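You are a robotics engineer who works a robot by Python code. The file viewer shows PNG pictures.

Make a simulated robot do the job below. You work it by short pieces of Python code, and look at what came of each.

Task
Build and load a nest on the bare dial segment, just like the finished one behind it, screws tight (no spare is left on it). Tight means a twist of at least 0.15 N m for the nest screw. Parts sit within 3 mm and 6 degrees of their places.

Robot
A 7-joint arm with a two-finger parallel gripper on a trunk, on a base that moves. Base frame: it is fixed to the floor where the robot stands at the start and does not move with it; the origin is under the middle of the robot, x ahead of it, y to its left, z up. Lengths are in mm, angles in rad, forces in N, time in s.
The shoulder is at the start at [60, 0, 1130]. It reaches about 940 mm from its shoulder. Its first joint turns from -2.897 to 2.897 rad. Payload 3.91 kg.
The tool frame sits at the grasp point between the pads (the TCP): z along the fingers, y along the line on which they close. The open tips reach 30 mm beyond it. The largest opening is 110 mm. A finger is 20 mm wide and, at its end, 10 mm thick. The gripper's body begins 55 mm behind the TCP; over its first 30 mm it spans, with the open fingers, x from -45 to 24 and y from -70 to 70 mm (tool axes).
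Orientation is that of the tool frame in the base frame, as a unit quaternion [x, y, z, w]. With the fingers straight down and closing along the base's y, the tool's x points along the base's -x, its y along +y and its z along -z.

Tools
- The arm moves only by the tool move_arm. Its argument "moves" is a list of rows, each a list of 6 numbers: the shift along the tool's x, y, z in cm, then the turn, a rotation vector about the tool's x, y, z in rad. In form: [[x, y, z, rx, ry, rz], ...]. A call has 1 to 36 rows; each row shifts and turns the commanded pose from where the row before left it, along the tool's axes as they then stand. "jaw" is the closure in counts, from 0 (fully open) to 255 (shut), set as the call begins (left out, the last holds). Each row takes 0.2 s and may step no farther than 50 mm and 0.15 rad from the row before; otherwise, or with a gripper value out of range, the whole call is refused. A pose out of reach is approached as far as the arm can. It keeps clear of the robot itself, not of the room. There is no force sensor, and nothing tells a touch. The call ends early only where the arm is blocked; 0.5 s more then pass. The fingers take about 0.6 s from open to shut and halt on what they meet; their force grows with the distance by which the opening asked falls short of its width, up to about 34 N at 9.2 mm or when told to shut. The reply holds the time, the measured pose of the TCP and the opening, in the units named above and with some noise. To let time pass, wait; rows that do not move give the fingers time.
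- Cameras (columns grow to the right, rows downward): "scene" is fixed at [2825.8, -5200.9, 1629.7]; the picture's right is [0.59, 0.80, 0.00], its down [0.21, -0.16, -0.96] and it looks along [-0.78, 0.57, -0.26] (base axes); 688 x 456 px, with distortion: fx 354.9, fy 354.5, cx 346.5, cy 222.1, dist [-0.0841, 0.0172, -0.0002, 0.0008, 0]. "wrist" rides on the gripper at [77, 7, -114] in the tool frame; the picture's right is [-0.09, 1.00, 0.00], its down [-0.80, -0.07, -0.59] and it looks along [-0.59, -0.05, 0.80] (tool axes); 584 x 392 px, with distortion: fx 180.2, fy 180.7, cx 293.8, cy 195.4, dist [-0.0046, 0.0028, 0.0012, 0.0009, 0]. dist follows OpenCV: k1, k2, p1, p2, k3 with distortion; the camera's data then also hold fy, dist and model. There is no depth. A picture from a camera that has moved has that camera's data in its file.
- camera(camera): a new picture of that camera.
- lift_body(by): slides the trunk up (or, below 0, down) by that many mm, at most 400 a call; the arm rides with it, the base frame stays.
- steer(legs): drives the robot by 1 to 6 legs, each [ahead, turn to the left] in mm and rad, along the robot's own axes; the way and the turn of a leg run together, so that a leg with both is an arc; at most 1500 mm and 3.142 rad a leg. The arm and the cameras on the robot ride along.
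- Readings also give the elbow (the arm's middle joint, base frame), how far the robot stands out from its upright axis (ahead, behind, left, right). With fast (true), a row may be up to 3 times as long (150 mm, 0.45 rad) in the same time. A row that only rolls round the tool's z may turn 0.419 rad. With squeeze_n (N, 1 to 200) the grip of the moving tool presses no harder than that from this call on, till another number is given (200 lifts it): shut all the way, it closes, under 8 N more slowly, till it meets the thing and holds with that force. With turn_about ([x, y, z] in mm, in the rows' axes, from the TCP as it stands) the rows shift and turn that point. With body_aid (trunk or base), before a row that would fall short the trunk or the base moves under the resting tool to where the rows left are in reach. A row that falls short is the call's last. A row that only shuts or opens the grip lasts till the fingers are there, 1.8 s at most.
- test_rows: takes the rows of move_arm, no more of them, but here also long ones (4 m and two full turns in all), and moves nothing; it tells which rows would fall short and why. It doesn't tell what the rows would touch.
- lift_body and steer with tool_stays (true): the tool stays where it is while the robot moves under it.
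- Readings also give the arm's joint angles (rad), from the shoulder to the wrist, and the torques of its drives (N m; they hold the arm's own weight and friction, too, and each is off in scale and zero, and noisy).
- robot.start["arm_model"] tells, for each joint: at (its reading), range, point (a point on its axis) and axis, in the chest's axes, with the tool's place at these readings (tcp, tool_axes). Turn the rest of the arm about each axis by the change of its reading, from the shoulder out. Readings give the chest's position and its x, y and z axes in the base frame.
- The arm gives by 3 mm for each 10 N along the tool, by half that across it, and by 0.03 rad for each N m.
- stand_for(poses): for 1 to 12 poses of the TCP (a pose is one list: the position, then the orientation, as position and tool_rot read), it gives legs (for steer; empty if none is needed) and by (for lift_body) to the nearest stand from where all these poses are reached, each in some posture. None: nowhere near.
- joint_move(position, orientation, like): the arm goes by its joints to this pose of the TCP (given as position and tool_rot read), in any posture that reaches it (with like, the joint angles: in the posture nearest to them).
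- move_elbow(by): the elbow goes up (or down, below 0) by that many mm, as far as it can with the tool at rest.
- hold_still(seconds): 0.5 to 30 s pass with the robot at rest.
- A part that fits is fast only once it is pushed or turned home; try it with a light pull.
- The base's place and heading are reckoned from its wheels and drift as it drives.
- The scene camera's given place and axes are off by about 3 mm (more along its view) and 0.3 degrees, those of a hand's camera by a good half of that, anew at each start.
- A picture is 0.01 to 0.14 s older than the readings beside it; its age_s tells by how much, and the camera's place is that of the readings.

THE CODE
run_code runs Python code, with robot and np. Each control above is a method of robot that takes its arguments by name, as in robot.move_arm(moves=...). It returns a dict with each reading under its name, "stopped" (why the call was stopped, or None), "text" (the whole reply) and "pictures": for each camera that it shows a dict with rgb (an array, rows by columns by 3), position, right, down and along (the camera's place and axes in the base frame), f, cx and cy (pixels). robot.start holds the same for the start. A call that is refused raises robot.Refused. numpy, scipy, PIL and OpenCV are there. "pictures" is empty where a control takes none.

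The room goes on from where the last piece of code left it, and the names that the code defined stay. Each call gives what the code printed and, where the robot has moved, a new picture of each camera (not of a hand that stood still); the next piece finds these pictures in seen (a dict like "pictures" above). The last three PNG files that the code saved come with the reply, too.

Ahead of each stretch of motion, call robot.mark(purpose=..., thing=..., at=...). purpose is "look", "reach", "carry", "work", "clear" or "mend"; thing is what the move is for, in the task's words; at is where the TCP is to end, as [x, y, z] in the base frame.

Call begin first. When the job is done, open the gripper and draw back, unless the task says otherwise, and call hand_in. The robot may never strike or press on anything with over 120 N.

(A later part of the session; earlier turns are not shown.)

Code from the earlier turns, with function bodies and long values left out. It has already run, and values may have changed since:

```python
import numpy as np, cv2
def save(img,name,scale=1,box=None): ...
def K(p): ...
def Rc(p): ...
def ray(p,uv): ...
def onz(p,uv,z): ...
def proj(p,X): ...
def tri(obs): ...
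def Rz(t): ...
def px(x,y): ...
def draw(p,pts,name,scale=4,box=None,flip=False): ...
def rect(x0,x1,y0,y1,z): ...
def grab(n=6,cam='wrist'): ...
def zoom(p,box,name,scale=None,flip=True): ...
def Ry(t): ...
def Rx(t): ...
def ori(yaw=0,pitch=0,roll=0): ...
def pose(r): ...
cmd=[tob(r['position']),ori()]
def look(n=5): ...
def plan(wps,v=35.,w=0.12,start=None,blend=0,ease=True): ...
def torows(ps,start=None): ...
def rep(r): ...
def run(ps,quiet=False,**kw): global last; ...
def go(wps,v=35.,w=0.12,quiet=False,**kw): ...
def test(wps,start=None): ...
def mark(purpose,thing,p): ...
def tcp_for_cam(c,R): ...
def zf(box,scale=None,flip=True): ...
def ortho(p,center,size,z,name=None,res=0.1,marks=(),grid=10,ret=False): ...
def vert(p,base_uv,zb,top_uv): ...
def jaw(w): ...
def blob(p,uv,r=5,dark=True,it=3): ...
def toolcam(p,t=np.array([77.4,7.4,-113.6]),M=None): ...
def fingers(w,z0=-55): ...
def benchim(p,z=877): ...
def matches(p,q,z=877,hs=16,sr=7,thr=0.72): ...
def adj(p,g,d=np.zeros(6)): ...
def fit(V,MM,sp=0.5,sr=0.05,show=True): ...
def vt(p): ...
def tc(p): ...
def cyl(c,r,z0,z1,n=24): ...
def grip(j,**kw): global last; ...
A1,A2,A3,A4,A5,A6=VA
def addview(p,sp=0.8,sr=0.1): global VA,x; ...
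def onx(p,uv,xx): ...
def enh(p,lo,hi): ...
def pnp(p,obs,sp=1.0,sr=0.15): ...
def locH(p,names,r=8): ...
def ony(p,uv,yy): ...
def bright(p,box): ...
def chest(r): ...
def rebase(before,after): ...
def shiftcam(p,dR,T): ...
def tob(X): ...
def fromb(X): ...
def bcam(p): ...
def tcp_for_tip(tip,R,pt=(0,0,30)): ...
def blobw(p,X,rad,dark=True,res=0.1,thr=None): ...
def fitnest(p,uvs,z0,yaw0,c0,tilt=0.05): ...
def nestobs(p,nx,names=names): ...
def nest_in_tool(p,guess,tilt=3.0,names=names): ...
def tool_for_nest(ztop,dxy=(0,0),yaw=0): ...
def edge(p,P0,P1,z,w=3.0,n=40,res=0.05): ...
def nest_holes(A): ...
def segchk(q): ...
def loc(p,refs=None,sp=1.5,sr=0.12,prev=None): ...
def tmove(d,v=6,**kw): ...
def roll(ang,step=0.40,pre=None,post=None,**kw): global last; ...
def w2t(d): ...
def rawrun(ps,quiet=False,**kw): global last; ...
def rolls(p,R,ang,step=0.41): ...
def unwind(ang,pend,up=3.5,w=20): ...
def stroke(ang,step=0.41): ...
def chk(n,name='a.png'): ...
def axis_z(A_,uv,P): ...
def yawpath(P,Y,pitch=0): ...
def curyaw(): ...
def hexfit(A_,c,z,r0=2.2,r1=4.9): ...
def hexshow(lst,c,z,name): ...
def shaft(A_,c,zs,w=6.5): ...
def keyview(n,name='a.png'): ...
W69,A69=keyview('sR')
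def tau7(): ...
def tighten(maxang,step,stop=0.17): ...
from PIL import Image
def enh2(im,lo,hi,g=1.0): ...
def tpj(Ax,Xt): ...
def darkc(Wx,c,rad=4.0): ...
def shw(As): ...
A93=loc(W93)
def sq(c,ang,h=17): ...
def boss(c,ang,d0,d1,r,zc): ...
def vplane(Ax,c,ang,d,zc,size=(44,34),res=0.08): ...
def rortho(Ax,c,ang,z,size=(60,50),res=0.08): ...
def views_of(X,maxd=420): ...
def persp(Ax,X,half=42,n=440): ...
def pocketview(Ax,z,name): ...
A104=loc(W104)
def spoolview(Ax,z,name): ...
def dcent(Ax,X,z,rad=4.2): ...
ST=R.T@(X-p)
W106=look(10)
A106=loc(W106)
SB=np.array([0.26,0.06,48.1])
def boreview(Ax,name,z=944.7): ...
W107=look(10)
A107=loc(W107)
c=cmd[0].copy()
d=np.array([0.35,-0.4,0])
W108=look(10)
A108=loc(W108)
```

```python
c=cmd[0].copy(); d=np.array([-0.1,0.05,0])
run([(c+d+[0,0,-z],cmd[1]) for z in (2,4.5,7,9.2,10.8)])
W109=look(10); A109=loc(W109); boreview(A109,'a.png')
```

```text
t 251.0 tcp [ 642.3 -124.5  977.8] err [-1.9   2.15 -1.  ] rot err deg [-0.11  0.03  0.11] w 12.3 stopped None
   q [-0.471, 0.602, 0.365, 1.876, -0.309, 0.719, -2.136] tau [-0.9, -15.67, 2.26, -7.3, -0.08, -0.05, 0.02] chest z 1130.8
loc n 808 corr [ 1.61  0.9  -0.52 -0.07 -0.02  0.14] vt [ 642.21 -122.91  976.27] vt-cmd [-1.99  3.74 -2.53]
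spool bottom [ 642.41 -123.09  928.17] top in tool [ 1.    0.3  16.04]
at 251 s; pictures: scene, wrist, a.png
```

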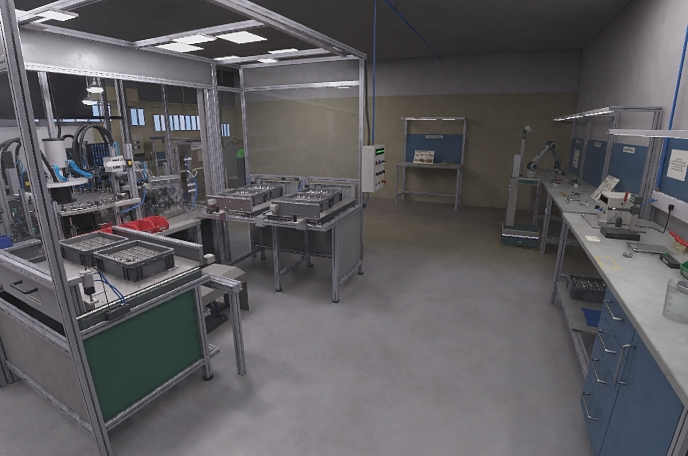

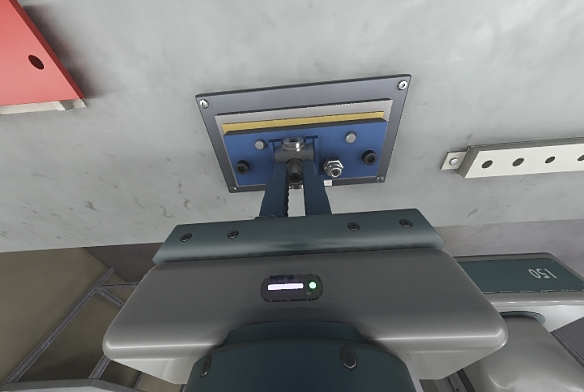

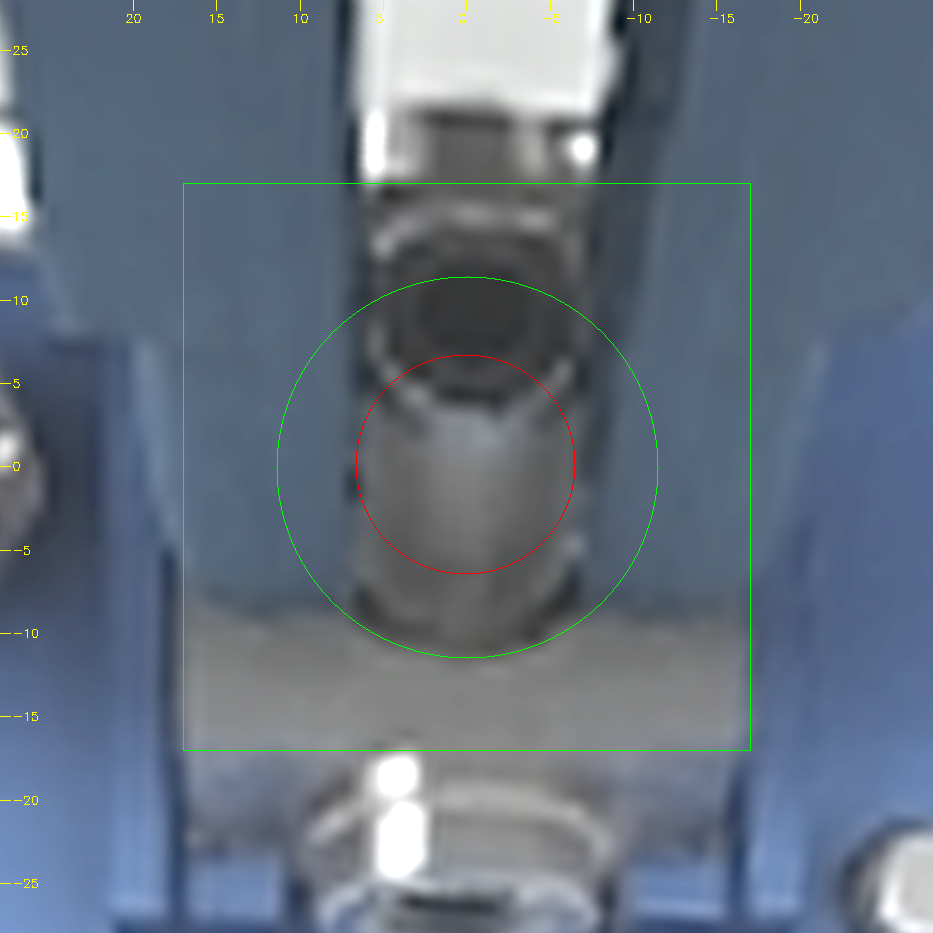

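```python
c=cmd[0].copy()
run([(c+[0,0,-z],cmd[1]) for z in (0.9,1.7)])
W110=look(10); A110=loc(W110); boreview(A110,'a.png')
```

```text
t 251.5 tcp [ 641.98 -124.07  977.6 ] err [-2.22  2.58  0.5 ] rot err deg [-0.14 -0.08  0.  ] w 12.3 stopped None
   q [-0.473, 0.604, 0.363, 1.874, -0.311, 0.719, -2.135] tau [-0.37, -13.65, 2.39, -5.79, 0.01, -0.19, -0.09] chest z 1130.9
loc n 813 corr [ 1.44  1.08 -0.83 -0.03 -0.01  0.05] vt [ 641.91 -122.45  976.15] vt-cmd [-2.29  4.2  -0.95]
spool bottom [ 642.17 -122.64  928.05] top in tool [ 0.81  0.1  16.04]
at 252 s; pictures: scene, wrist, a.png
```

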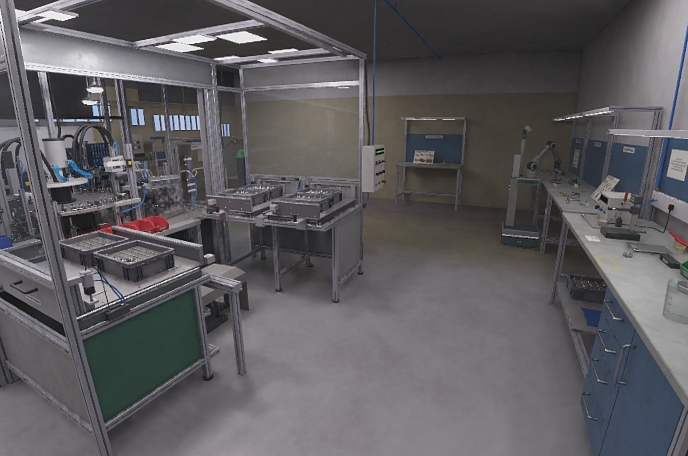

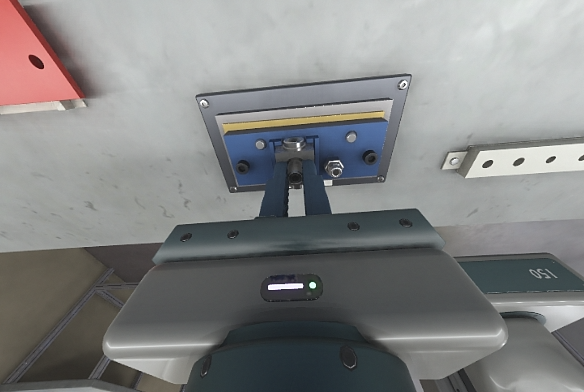

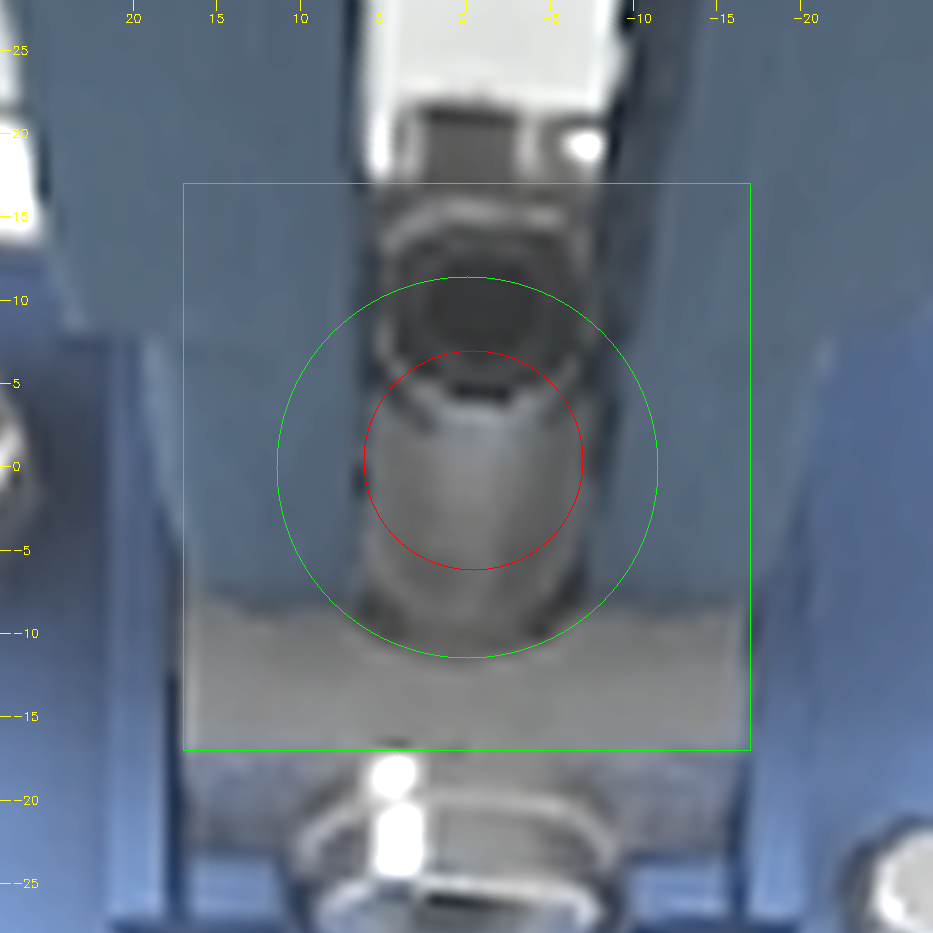

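```python
c=cmd[0].copy()
mark('clear','spool',[610,-215,1075])
run([(c+[0,0,2.0],cmd[1]),(c+[0,0,3],cmd[1]),(c+[0,0,10],cmd[1]),(c+[0,0,24],cmd[1]),(c+[0,0,40],cmd[1])],jaw=jaw(36))
W111=look(10); A111=loc(W111)
go([(np.array([636,-150,1050.]),None),(np.array([610,-215,1075.]),None)],v=32,jaw=0)
W112=look(12); A112=loc(W112)
Image.fromarray(W112['rgb']).resize((1168,784),Image.LANCZOS).save('w.png')
Image.fromarray(np.hstack([persp(A111,[642,-135,935],85,660),persp(A112,[642,-135,935],85,660)])).save('a.png')
```

```text
t 253.0 tcp [ 642.35 -125.94 1015.6 ] err [-1.85  0.71 -1.5 ] rot err deg [0. 0. 0.] w 36.3 stopped None
   q [-0.443, 0.539, 0.398, 1.861, -0.279, 0.798, -2.161] tau [-0.82, -15.75, 3.14, -7.69, 0.22, 0.07, 0.02] chest z 1130.8
loc n 955 corr [ 1.44  1.29 -1.27 -0.02 -0.04  0.07] vt [ 642.2  -123.86 1012.24] vt-cmd [-2.    2.79 -4.86]
t 254.6 tcp [ 607.06 -215.02 1073.  ] err [-2.94 -0.02 -2.  ] rot err deg [-0.11  0.03  0.11] w 109.8 stopped None
   q [-0.244, 0.26, 0.461, 2.094, -0.154, 0.822, -2.351] tau [-1.16, -10.93, 1.83, -8.71, -0.03, 0.18, 0.0] chest z 1130.8
loc n 950 corr [ 1.67  0.62 -0.48 -0.03 -0.02  0.08] vt [ 607.29 -212.36 1069.96] vt-cmd [-2.71  2.64 -5.04]
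at 255 s; pictures: scene, wrist, w.png, a.png
```

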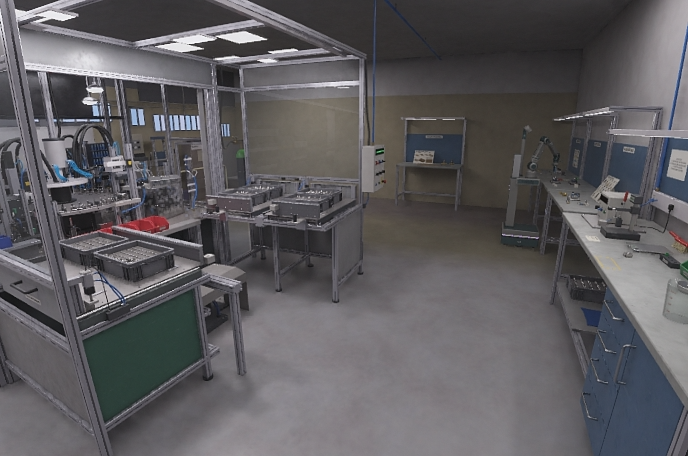

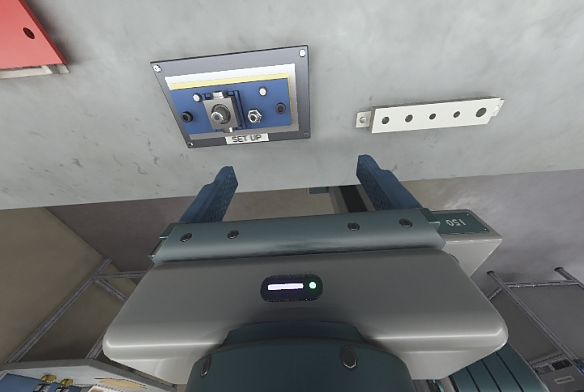

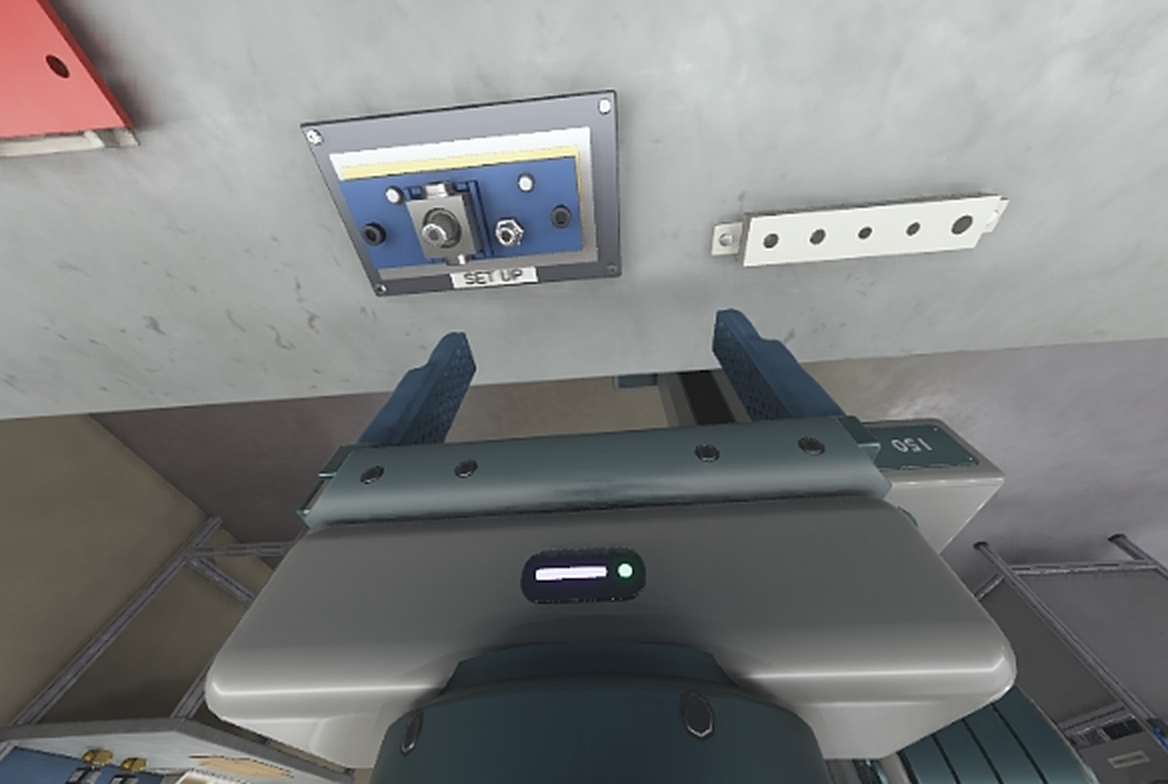

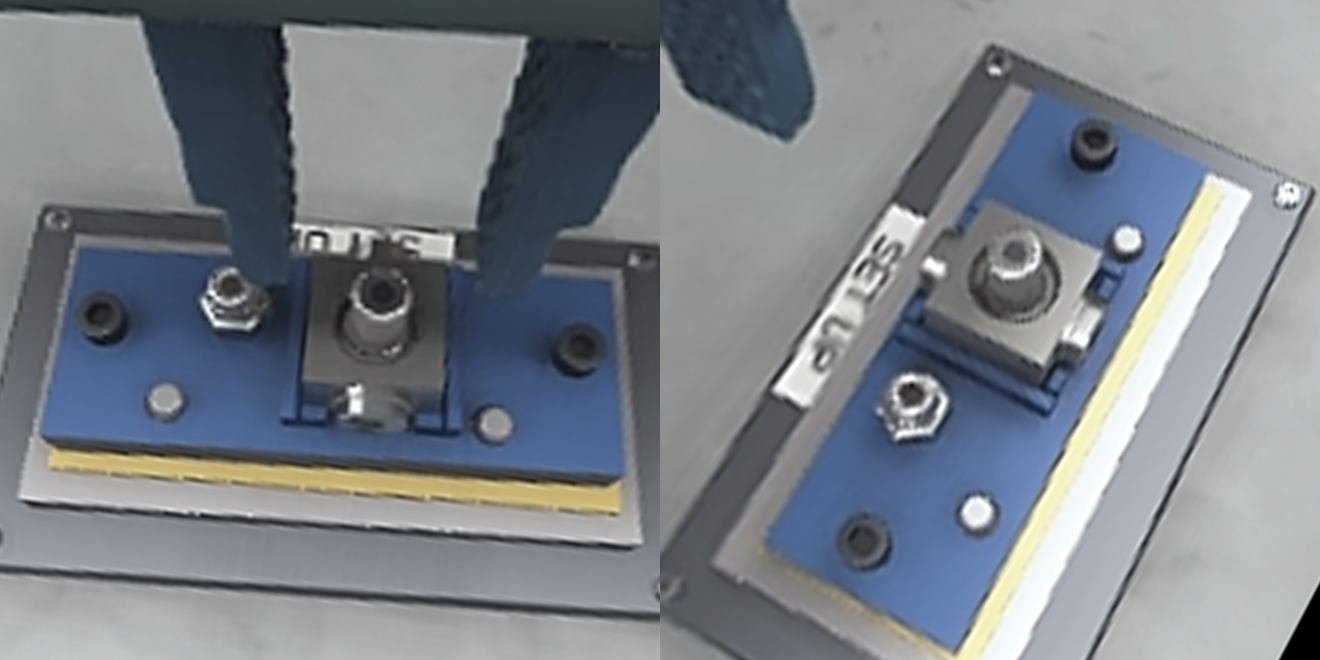

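```python
mine={'spool':(642.4,-122.9,960.2),'fitting':(633.7,-159.9,941.1),'pinL':(661.6,-90.4,927),'pinR':(661.4,-176.15,927),'scrL':(640.7,-68.6,931.3),'scrR':(640.4,-196.2,931.3)}
off=np.array([248.6,-1.2,0])
def tile(Ax,X,lab):
    im=rortho(Ax,X,0,X[2],(22,22),0.1).copy(); cv2.circle(im,(110,110),30,(255,0,0),1); cv2.circle(im,(110,110),1,(255,0,0),-1); cv2.putText(im,lab,(30,210),0,.45,(0,255,0),1); return im
rows=[]
for nm,Ax in (('A111',A111),('A112',A112),('A104',A104)):
    rows.append(np.hstack([tile(Ax,np.array(X),nm+' '+k) for k,X in mine.items()]))
Image.fromarray(np.vstack(rows)).save('a.png')
rows=[]
for nm,Ax in (('A3',A3),('A2',A2),('A69',A69),('A93',A93)):
    rows.append(np.hstack([tile(Ax,np.array(X)+off,nm+' '+k) for k,X in mine.items()]))
Image.fromarray(np.vstack(rows)).save('b.png')
Image.fromarray(np.vstack([rortho(A112,(642,-135),0,945,(90,180),0.16),rortho(A3,np.array([642,-135])+off[:2],0,945,(90,180),0.16)])).save('c.png')
```

```text
at 255 s; pictures: a.png, b.png, c.png
```

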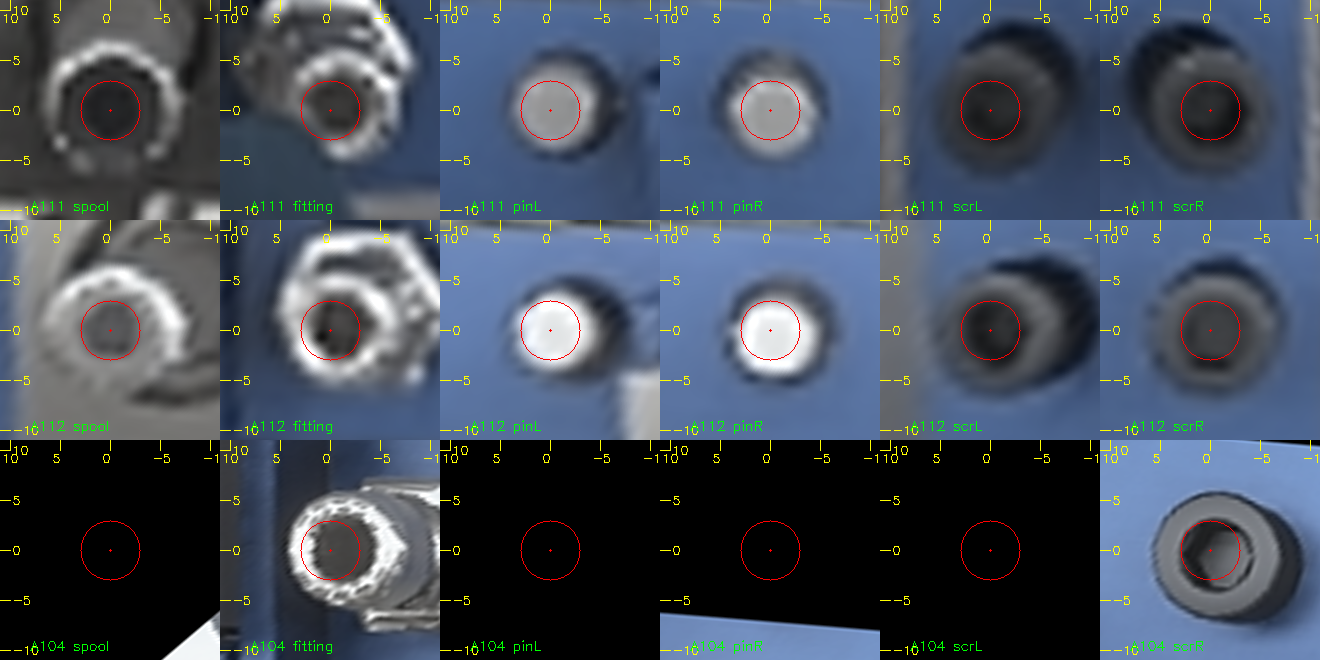

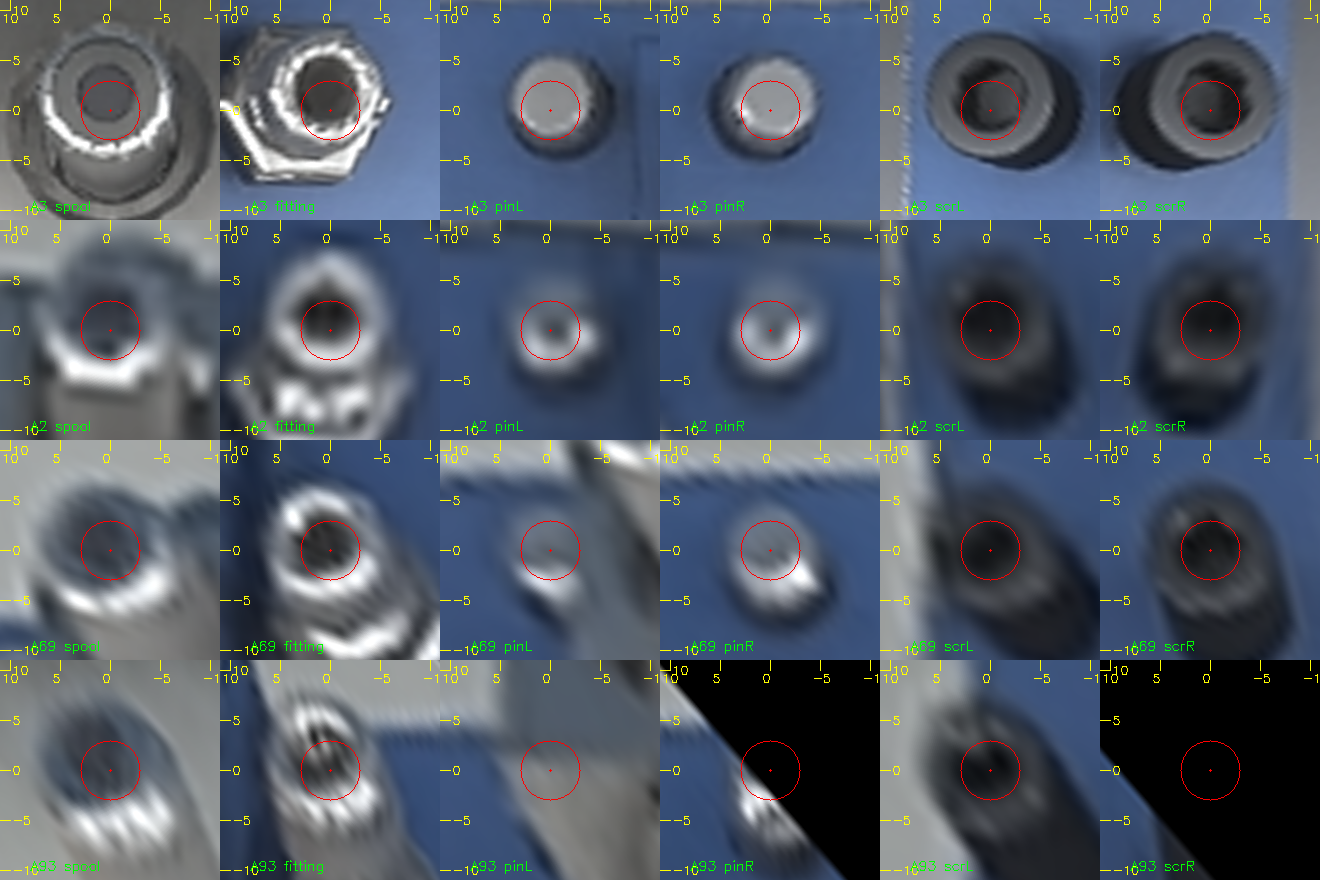

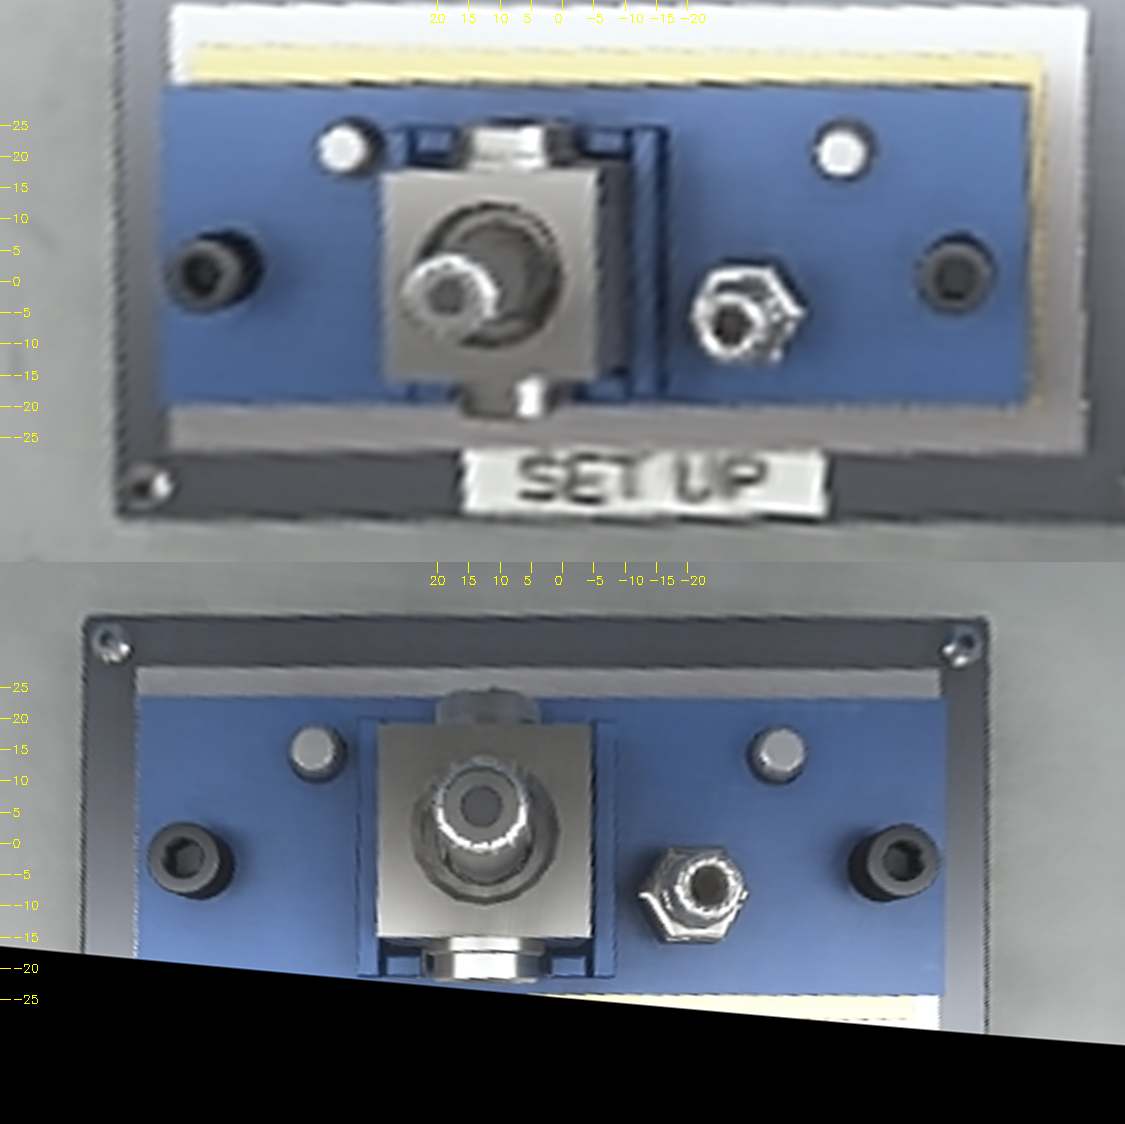

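Request:
hand_in()

```text
Handed in.
```

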